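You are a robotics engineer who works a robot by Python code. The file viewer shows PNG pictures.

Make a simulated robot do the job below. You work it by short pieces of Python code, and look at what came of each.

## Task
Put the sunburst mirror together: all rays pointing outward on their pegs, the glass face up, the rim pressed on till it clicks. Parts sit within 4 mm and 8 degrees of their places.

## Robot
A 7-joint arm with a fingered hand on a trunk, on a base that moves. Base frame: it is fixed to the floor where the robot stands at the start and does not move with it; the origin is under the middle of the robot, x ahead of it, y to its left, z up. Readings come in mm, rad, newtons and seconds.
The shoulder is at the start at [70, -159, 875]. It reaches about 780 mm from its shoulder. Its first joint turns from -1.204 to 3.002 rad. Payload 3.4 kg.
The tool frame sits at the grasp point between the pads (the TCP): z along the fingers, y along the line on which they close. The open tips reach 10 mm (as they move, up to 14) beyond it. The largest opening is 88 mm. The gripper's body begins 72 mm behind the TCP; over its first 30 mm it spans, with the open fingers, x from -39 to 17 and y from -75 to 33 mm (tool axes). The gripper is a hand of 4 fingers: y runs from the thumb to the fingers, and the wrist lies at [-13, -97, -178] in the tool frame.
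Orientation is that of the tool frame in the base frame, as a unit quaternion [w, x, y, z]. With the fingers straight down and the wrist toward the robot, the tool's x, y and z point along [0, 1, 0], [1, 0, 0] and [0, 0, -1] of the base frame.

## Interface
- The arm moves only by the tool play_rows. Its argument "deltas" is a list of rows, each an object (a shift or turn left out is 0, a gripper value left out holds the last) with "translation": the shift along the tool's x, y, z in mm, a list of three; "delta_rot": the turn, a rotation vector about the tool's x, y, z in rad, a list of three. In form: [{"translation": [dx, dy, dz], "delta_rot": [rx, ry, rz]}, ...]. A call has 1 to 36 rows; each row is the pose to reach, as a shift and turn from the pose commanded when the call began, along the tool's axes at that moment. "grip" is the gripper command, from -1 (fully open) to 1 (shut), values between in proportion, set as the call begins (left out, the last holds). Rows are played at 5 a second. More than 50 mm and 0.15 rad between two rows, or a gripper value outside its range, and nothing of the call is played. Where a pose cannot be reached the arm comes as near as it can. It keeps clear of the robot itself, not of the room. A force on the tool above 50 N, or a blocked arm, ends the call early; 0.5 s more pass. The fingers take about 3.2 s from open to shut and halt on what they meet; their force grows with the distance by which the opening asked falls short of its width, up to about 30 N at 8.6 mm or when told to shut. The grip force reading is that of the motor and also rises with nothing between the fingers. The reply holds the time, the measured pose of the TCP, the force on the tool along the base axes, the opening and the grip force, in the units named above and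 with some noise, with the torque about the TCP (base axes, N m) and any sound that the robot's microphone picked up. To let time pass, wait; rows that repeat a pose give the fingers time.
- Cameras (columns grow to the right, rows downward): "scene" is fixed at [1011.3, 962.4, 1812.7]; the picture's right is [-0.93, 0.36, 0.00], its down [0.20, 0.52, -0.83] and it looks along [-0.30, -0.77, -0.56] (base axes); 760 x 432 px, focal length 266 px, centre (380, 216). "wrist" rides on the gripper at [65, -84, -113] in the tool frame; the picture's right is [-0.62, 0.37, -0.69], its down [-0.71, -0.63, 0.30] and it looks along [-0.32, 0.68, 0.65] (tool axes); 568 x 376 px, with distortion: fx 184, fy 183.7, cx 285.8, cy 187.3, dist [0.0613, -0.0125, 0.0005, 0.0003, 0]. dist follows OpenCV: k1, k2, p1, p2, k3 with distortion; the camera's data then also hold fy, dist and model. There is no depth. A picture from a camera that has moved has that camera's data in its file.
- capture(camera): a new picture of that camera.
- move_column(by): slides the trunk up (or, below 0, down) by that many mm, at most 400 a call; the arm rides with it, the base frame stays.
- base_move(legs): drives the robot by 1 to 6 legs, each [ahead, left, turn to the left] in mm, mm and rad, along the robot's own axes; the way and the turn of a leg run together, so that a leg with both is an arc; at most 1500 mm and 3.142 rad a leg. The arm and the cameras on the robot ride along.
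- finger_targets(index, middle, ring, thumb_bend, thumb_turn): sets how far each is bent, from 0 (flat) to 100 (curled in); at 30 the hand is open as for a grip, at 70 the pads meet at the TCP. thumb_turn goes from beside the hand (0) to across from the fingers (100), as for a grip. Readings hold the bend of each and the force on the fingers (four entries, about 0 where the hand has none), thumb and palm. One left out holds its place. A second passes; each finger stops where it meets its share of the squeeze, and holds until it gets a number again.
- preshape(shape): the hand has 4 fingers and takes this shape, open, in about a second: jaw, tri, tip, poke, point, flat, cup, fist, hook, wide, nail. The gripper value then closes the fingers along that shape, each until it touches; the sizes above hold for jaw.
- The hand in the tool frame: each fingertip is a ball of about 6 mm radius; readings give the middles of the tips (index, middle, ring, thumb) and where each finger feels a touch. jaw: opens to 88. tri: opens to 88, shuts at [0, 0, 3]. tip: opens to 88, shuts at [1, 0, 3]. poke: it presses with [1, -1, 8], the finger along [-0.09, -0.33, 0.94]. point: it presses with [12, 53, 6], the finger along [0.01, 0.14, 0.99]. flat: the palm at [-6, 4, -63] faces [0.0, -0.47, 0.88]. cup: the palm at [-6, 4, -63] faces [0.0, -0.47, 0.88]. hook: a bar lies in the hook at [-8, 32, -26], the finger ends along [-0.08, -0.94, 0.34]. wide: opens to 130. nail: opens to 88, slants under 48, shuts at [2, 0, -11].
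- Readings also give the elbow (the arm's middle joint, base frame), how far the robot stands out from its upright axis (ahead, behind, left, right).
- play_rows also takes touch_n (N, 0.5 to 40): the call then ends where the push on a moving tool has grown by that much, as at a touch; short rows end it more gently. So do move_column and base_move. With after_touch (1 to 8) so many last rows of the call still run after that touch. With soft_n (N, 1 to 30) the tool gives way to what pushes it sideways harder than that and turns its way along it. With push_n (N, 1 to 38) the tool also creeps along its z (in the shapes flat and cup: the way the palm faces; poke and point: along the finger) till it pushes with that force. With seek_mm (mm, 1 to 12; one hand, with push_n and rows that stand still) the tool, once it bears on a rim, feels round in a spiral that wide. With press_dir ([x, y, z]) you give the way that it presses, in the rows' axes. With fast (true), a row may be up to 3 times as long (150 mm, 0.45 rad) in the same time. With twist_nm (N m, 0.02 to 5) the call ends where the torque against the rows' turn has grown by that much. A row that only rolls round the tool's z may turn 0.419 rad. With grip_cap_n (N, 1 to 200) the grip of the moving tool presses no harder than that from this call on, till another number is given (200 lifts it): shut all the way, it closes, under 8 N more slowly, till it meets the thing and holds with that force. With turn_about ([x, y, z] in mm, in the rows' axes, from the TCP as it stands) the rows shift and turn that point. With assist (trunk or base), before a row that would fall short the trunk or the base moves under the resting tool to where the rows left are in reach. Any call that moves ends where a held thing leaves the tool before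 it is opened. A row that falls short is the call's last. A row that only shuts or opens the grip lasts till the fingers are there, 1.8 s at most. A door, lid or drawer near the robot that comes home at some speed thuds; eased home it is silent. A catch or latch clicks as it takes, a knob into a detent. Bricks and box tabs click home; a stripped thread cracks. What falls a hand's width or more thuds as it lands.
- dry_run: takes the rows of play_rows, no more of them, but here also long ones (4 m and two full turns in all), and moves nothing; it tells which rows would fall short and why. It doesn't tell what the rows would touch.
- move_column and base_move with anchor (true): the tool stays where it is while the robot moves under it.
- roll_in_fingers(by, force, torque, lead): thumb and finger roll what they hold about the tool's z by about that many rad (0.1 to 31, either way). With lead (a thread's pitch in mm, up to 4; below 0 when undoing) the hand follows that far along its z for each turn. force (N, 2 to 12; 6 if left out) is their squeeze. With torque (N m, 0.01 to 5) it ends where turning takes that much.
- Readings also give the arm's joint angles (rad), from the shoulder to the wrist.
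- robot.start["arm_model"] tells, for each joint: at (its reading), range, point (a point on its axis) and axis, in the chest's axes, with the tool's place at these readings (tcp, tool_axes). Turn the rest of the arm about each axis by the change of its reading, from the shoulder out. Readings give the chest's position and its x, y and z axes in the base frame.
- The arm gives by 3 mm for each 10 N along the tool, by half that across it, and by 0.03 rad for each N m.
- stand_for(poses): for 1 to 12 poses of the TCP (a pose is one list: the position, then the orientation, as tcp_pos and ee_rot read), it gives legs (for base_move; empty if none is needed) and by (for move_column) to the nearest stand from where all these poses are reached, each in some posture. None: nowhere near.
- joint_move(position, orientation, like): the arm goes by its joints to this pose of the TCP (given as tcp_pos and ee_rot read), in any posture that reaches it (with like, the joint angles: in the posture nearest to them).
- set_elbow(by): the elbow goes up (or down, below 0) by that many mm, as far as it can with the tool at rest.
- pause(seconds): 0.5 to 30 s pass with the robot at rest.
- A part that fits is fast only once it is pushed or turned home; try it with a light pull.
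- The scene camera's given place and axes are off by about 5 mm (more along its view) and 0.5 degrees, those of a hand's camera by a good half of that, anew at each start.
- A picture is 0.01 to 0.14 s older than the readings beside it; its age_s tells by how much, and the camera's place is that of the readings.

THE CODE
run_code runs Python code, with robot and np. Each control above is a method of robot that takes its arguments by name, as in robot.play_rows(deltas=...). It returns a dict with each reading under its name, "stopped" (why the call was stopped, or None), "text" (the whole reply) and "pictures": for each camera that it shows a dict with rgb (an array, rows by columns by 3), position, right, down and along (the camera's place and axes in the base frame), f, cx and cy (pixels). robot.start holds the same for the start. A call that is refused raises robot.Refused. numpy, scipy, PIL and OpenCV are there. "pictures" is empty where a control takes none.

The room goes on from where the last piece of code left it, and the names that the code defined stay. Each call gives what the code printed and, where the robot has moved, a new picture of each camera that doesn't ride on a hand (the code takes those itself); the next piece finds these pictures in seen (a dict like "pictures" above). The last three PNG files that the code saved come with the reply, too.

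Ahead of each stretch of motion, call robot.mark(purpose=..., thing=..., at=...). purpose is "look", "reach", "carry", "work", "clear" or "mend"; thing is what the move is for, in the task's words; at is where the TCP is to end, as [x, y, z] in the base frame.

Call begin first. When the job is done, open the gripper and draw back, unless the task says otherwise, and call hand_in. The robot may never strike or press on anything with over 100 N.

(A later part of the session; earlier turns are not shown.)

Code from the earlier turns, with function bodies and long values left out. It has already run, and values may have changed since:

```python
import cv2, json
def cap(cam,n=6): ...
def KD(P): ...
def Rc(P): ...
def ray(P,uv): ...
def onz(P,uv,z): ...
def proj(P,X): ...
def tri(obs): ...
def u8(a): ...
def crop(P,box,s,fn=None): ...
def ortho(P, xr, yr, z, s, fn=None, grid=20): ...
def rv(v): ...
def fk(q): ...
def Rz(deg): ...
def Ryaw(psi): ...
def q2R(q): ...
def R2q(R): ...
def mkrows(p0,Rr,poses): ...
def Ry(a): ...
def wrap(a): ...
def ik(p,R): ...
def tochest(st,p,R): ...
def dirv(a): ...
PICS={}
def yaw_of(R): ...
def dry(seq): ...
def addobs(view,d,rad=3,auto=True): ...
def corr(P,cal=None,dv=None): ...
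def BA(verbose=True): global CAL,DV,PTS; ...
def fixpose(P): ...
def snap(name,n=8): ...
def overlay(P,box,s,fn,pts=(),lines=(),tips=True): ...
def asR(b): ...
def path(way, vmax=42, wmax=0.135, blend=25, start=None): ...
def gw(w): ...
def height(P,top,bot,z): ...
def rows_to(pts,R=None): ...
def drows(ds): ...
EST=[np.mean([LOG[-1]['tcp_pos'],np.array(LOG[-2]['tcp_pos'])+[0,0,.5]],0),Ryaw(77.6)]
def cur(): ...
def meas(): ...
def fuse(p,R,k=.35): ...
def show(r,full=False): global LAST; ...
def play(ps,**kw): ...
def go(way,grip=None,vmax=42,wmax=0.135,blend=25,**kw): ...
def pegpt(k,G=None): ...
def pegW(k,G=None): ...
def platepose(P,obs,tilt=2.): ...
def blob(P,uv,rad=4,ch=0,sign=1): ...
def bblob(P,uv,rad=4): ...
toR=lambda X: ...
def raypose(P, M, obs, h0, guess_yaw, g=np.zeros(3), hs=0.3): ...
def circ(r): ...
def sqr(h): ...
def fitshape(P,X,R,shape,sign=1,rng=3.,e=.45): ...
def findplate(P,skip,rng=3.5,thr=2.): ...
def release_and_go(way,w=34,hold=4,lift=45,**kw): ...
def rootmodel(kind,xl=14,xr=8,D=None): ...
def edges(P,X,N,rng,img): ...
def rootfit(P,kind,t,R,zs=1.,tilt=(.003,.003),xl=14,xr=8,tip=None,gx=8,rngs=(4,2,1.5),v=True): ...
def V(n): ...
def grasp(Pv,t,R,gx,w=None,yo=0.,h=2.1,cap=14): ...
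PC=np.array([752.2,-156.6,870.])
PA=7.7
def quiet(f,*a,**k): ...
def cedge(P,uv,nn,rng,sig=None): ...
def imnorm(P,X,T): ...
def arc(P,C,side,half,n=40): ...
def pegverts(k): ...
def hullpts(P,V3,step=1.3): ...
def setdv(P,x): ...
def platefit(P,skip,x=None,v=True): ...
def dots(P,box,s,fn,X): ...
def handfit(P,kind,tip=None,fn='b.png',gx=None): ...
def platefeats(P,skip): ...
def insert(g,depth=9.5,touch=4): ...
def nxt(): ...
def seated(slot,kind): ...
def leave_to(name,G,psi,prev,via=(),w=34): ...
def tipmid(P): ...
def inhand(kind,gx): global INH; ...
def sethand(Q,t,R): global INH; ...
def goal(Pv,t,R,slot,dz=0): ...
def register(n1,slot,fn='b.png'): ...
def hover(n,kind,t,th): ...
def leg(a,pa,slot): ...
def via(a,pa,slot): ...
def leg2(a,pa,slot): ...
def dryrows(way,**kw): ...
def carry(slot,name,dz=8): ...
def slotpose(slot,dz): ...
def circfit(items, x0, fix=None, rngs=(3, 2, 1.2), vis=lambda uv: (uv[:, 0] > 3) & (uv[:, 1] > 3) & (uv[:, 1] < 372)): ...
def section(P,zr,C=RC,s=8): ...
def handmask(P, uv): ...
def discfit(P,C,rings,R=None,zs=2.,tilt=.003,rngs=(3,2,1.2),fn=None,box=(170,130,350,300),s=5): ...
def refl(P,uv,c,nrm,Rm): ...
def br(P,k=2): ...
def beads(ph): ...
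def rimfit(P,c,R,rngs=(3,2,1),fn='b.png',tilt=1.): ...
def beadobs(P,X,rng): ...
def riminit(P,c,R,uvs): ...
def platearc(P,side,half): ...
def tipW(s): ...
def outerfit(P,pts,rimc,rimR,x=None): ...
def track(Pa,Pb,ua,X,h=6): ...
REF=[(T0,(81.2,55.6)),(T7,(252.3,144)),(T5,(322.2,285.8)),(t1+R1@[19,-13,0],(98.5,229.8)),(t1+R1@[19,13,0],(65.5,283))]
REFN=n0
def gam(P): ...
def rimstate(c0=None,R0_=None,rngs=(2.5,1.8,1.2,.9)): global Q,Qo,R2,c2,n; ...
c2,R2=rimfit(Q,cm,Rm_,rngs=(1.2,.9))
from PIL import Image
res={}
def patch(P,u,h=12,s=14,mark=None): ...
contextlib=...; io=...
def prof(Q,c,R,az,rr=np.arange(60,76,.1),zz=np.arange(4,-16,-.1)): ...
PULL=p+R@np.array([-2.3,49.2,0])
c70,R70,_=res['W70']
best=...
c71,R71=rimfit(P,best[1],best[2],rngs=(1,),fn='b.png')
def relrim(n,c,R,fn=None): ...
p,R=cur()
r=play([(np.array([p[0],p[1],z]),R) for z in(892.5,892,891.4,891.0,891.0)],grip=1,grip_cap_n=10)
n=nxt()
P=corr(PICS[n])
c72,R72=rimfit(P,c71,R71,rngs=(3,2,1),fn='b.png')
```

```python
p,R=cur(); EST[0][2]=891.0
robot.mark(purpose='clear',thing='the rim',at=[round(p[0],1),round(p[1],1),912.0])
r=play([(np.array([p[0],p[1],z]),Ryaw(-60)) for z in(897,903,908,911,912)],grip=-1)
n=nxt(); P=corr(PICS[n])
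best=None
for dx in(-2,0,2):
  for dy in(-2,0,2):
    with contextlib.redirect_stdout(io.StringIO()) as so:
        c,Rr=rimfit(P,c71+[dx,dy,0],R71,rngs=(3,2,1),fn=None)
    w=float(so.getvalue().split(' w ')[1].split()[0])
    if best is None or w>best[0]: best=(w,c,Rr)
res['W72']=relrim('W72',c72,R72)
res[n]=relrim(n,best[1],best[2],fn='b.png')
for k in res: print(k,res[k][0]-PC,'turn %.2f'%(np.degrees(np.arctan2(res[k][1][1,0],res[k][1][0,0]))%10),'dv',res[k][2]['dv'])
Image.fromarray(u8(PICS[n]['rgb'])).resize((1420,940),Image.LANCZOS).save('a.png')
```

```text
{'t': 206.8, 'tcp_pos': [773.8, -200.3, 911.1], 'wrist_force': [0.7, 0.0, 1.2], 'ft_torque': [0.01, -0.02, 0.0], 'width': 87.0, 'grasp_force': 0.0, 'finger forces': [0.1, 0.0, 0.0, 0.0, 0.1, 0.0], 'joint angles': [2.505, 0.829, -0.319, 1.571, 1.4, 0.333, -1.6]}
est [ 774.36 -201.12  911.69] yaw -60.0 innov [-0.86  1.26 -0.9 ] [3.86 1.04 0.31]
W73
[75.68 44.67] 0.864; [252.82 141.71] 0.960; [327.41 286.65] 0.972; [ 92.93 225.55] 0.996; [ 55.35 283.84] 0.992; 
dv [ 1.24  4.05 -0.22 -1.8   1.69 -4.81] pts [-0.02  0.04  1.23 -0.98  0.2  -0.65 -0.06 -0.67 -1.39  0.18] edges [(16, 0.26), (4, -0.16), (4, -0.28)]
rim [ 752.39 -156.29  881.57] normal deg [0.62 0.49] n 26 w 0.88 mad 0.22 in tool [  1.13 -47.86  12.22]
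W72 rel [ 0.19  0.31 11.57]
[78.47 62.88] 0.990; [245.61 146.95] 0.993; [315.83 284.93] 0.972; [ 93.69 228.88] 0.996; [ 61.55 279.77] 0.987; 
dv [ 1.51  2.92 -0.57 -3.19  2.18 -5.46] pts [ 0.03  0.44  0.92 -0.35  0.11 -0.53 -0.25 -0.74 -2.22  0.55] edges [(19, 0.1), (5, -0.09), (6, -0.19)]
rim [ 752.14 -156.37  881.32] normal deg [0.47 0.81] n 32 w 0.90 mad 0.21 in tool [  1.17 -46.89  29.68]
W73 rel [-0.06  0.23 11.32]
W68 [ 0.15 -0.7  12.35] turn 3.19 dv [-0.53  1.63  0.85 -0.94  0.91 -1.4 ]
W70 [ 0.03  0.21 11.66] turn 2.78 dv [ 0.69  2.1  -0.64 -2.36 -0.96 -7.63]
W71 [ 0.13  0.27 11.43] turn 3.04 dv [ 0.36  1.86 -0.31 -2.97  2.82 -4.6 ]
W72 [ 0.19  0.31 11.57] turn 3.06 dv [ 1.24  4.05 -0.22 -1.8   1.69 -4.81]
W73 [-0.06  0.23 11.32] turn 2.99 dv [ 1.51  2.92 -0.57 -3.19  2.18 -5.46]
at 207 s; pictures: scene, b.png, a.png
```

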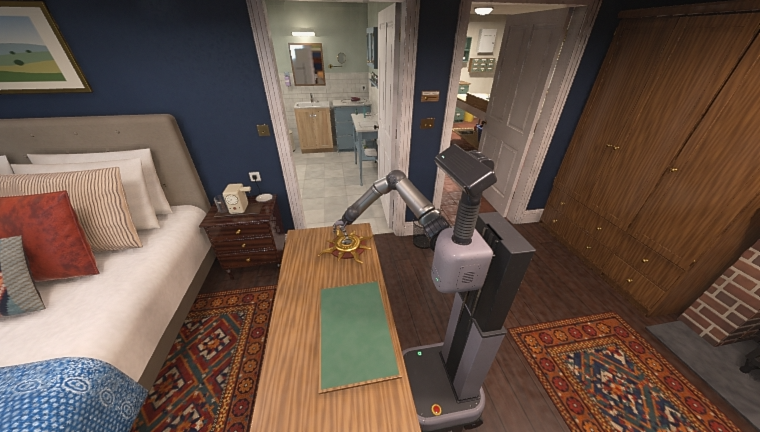

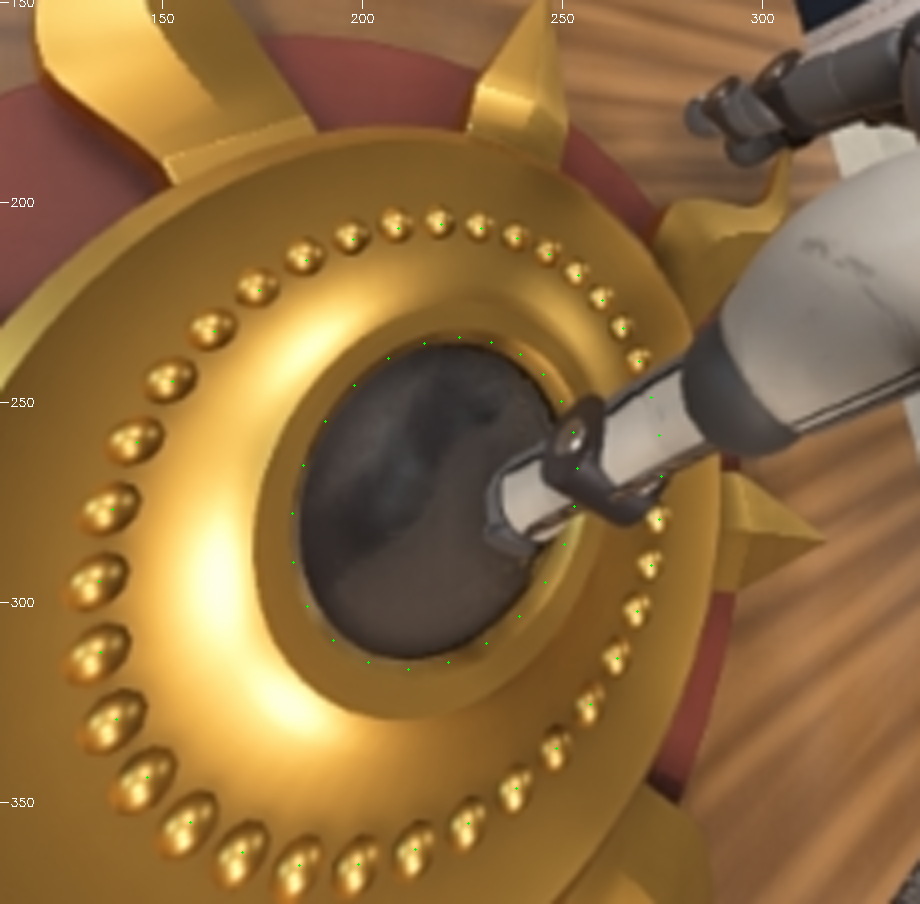

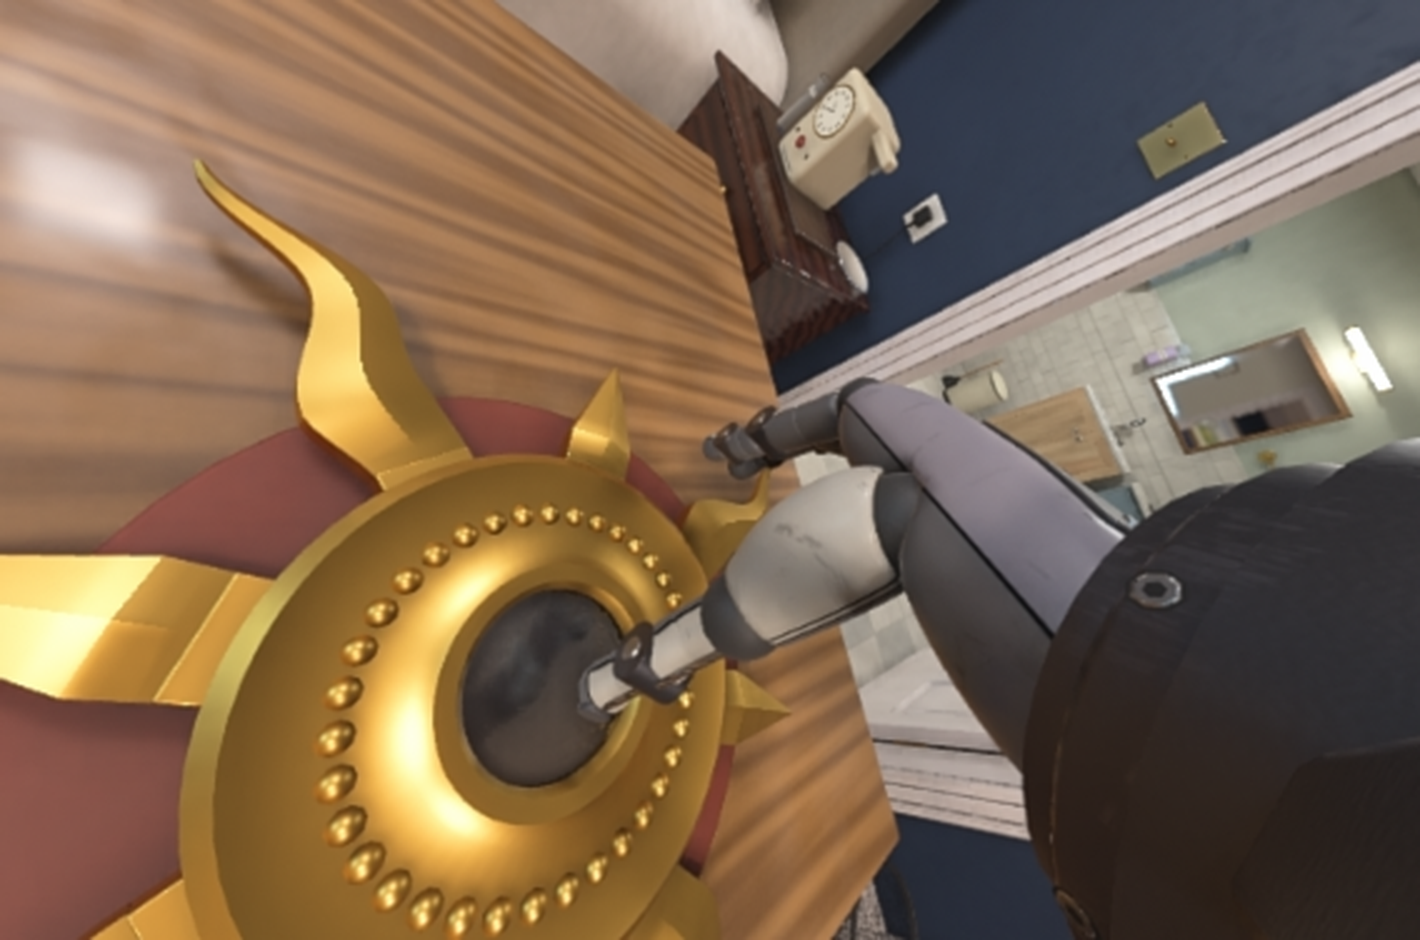

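```python
P=corr(PICS['W73']); p,R=cur()
X=np.vstack([PC+dirv(PA+45*k)*r+[0,0,-5] for k in range(8) for r in ((70,100,140,175) if k%2==0 else (70,100,135))])
out=[]
for x in range(580,761,20):
  for y in range(-160,61,20):
    for z in(980,1010,1040):
        Q=dict(P); Q['position']=P['position']+np.array([x,y,z])-p; uv=proj(Q,X)
        bad=handmask(Q,uv)|(uv[:,0]<5)|(uv[:,1]>370)|(uv[:,1]<5)|((uv[:,0]>228)&(uv[:,1]>235)&(uv[:,1]<292))|((uv[:,0]>278)&(uv[:,1]>150)&(uv[:,1]<292))
        out.append((int(bad.sum()),round(np.linalg.norm(np.array([x,y,z])-p)),x,y,z))
print(sorted(out)[:25])
```

```text
[(5, 136, 760, -160, 1040), (5, 139, 740, -160, 1040), (5, 193, 640, -80, 980), (5, 231, 620, -60, 1010), (5, 244, 620, -40, 1010), (5, 257, 620, -40, 1040), (5, 282, 600, -20, 1040), (6, 108, 760, -160, 1010), (6, 145, 720, -160, 1040), (6, 146, 740, -140, 1040), (6, 152, 760, -120, 1040), (6, 180, 660, -80, 980), (6, 182, 640, -100, 980), (6, 197, 620, -100, 980), (6, 206, 640, -80, 1010), (6, 206, 640, -60, 980), (6, 208, 620, -80, 980), (6, 218, 640, -60, 1010), (6, 220, 620, -60, 980), (6, 223, 600, -80, 980), (6, 232, 640, -40, 1010), (6, 234, 600, -60, 980), (6, 245, 600, -60, 1010), (6, 246, 640, -40, 1040), (6, 257, 620, -20, 1010)]
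at 207 s; pictures: none, as the robot has not moved
```

```python
way=[([765,-193,955],-60),([620,-60,1015],-60)]
if dryrows(way):
    robot.mark(purpose='clear',thing='the sunburst mirror',at=[620,-60,1015])
    r=go(way,grip=-1); print(r.get('heard'))
    n=nxt(); P=corr(PICS[n])
    Image.fromarray(u8(P['rgb'])).resize((1420,940),Image.LANCZOS).save('a.png')
    im=ortho(P,(555,950),(-355,40),865,2.5,None,0)
    for k in range(8):
        for rr in (100,125,150,185):
            q=PC+dirv(PA+45*k)*rr; cv2.circle(im,(int((40-q[1])*2.5),int((950-q[0])*2.5)),2,(0,255,255),-1)
    Image.fromarray(im).save('b.png')
    S=cap('scene',8); crop(S,(295,205,400,285),10,'c.png')
```

```text
8 every row is in reach
{'t': 209.1, 'tcp_pos': [619.9, -59.1, 1013.3], 'wrist_force': [-1.0, -0.3, -0.3], 'ft_torque': [0.0, 0.02, -0.01], 'width': 87.0, 'grasp_force': 0.0, 'finger forces': [0.1, 0.1, 0.0, 0.0, 0.0, 0.0], 'joint angles': [2.958, 0.061, -0.935, 2.485, -0.771, 0.208, 0.756]}
est [ 619.97  -59.69 1014.4 ] yaw -59.9 innov [-0.1  0.9 -1.7] [1.93 0.52 2.24]
None
W74
at 209 s; pictures: scene, a.png, b.png, c.png
```

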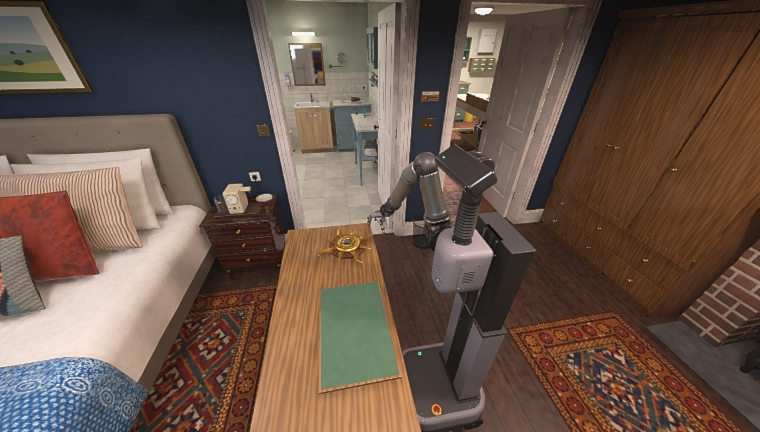

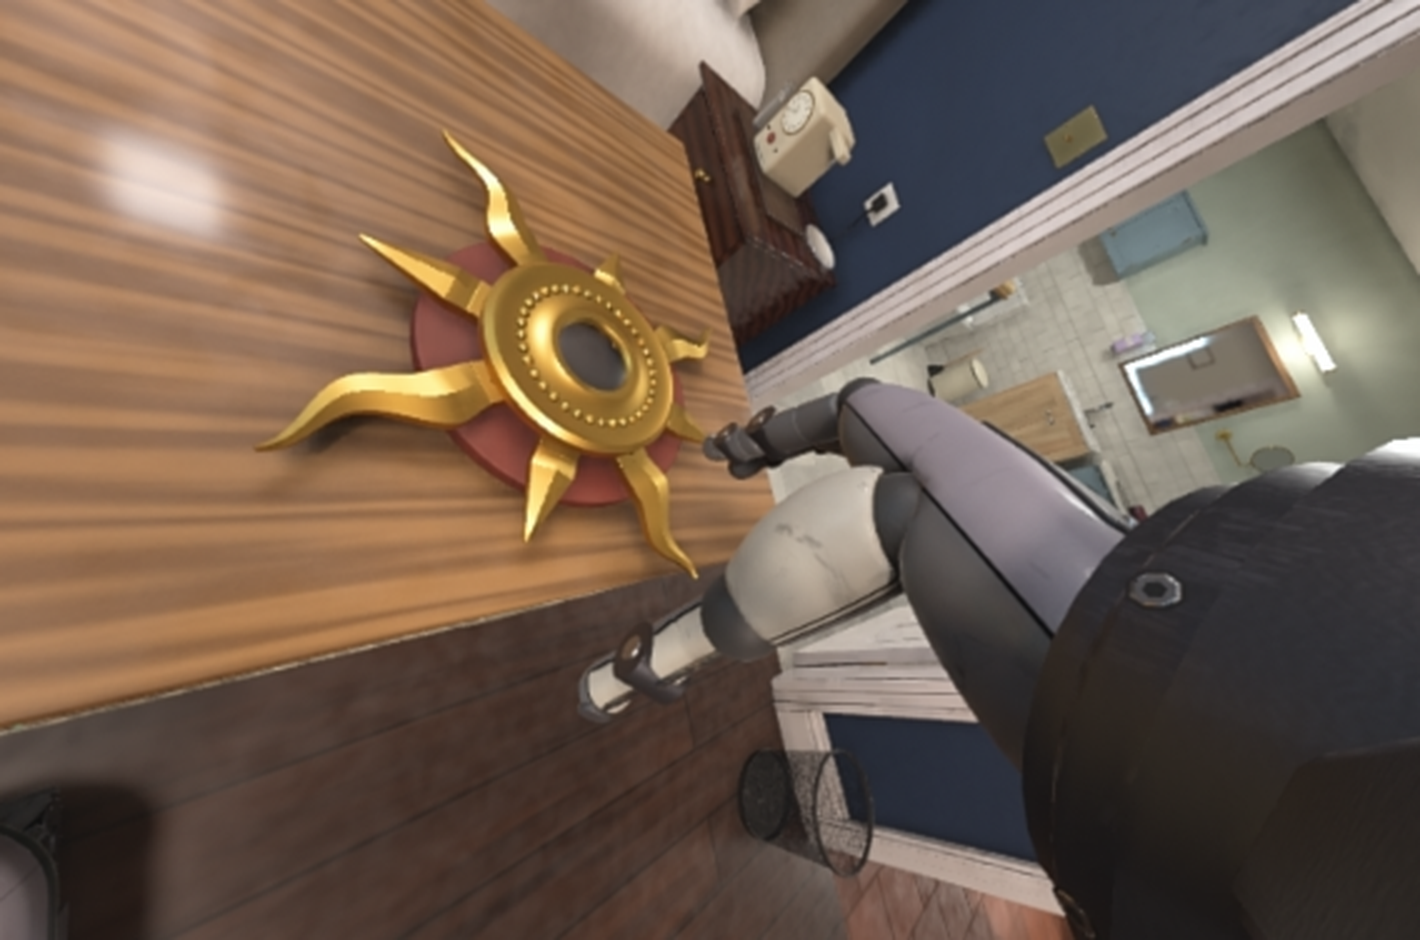

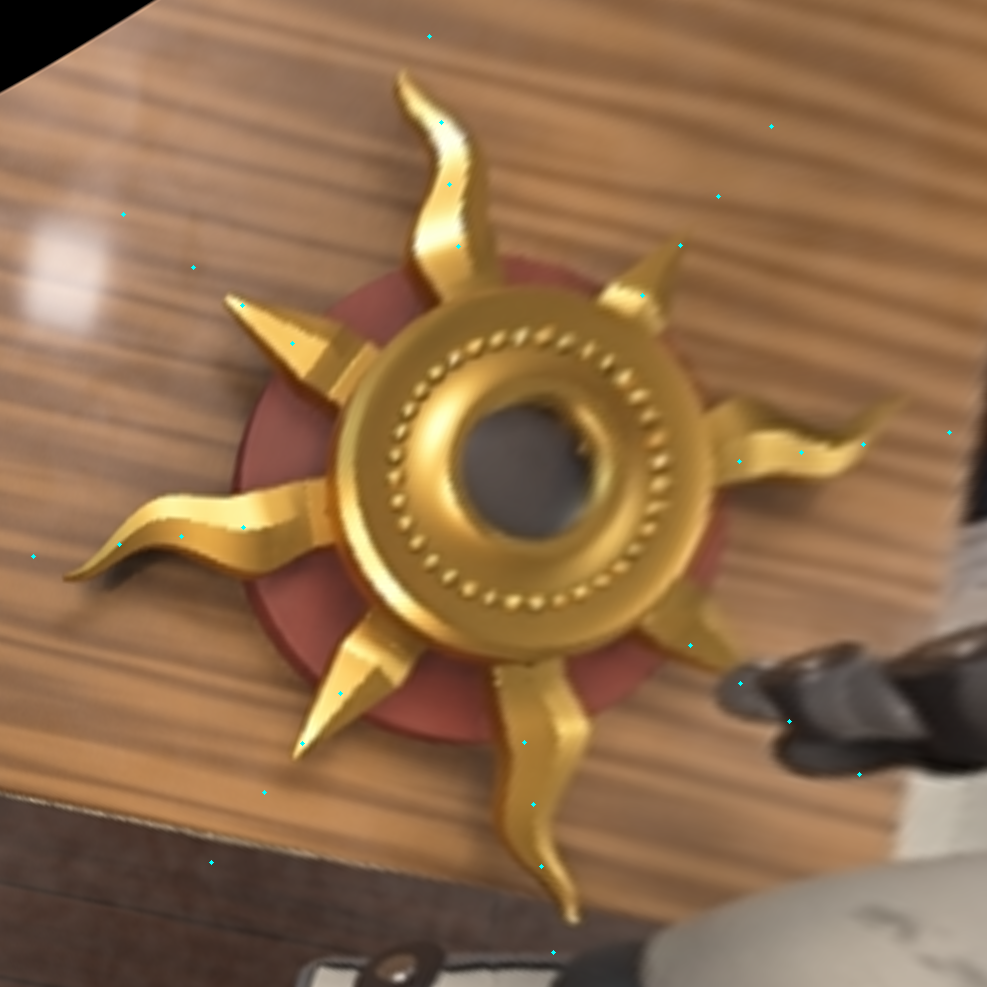

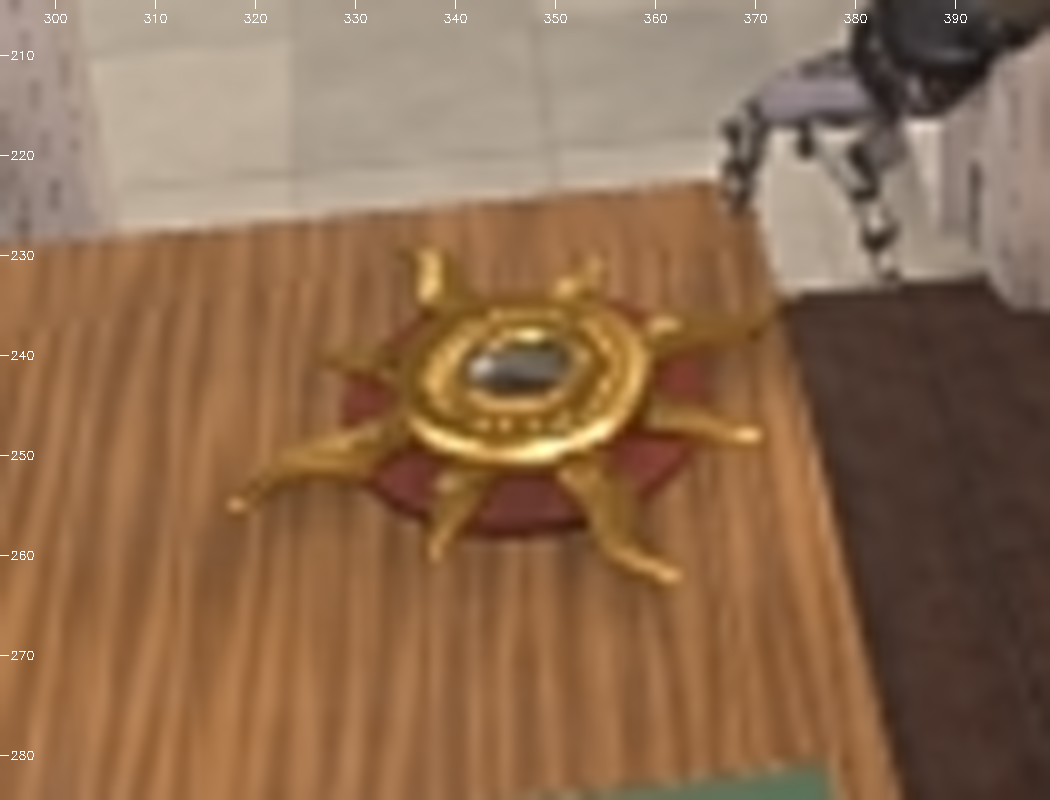

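Request:
hand_in()

```text
Handed in.
```

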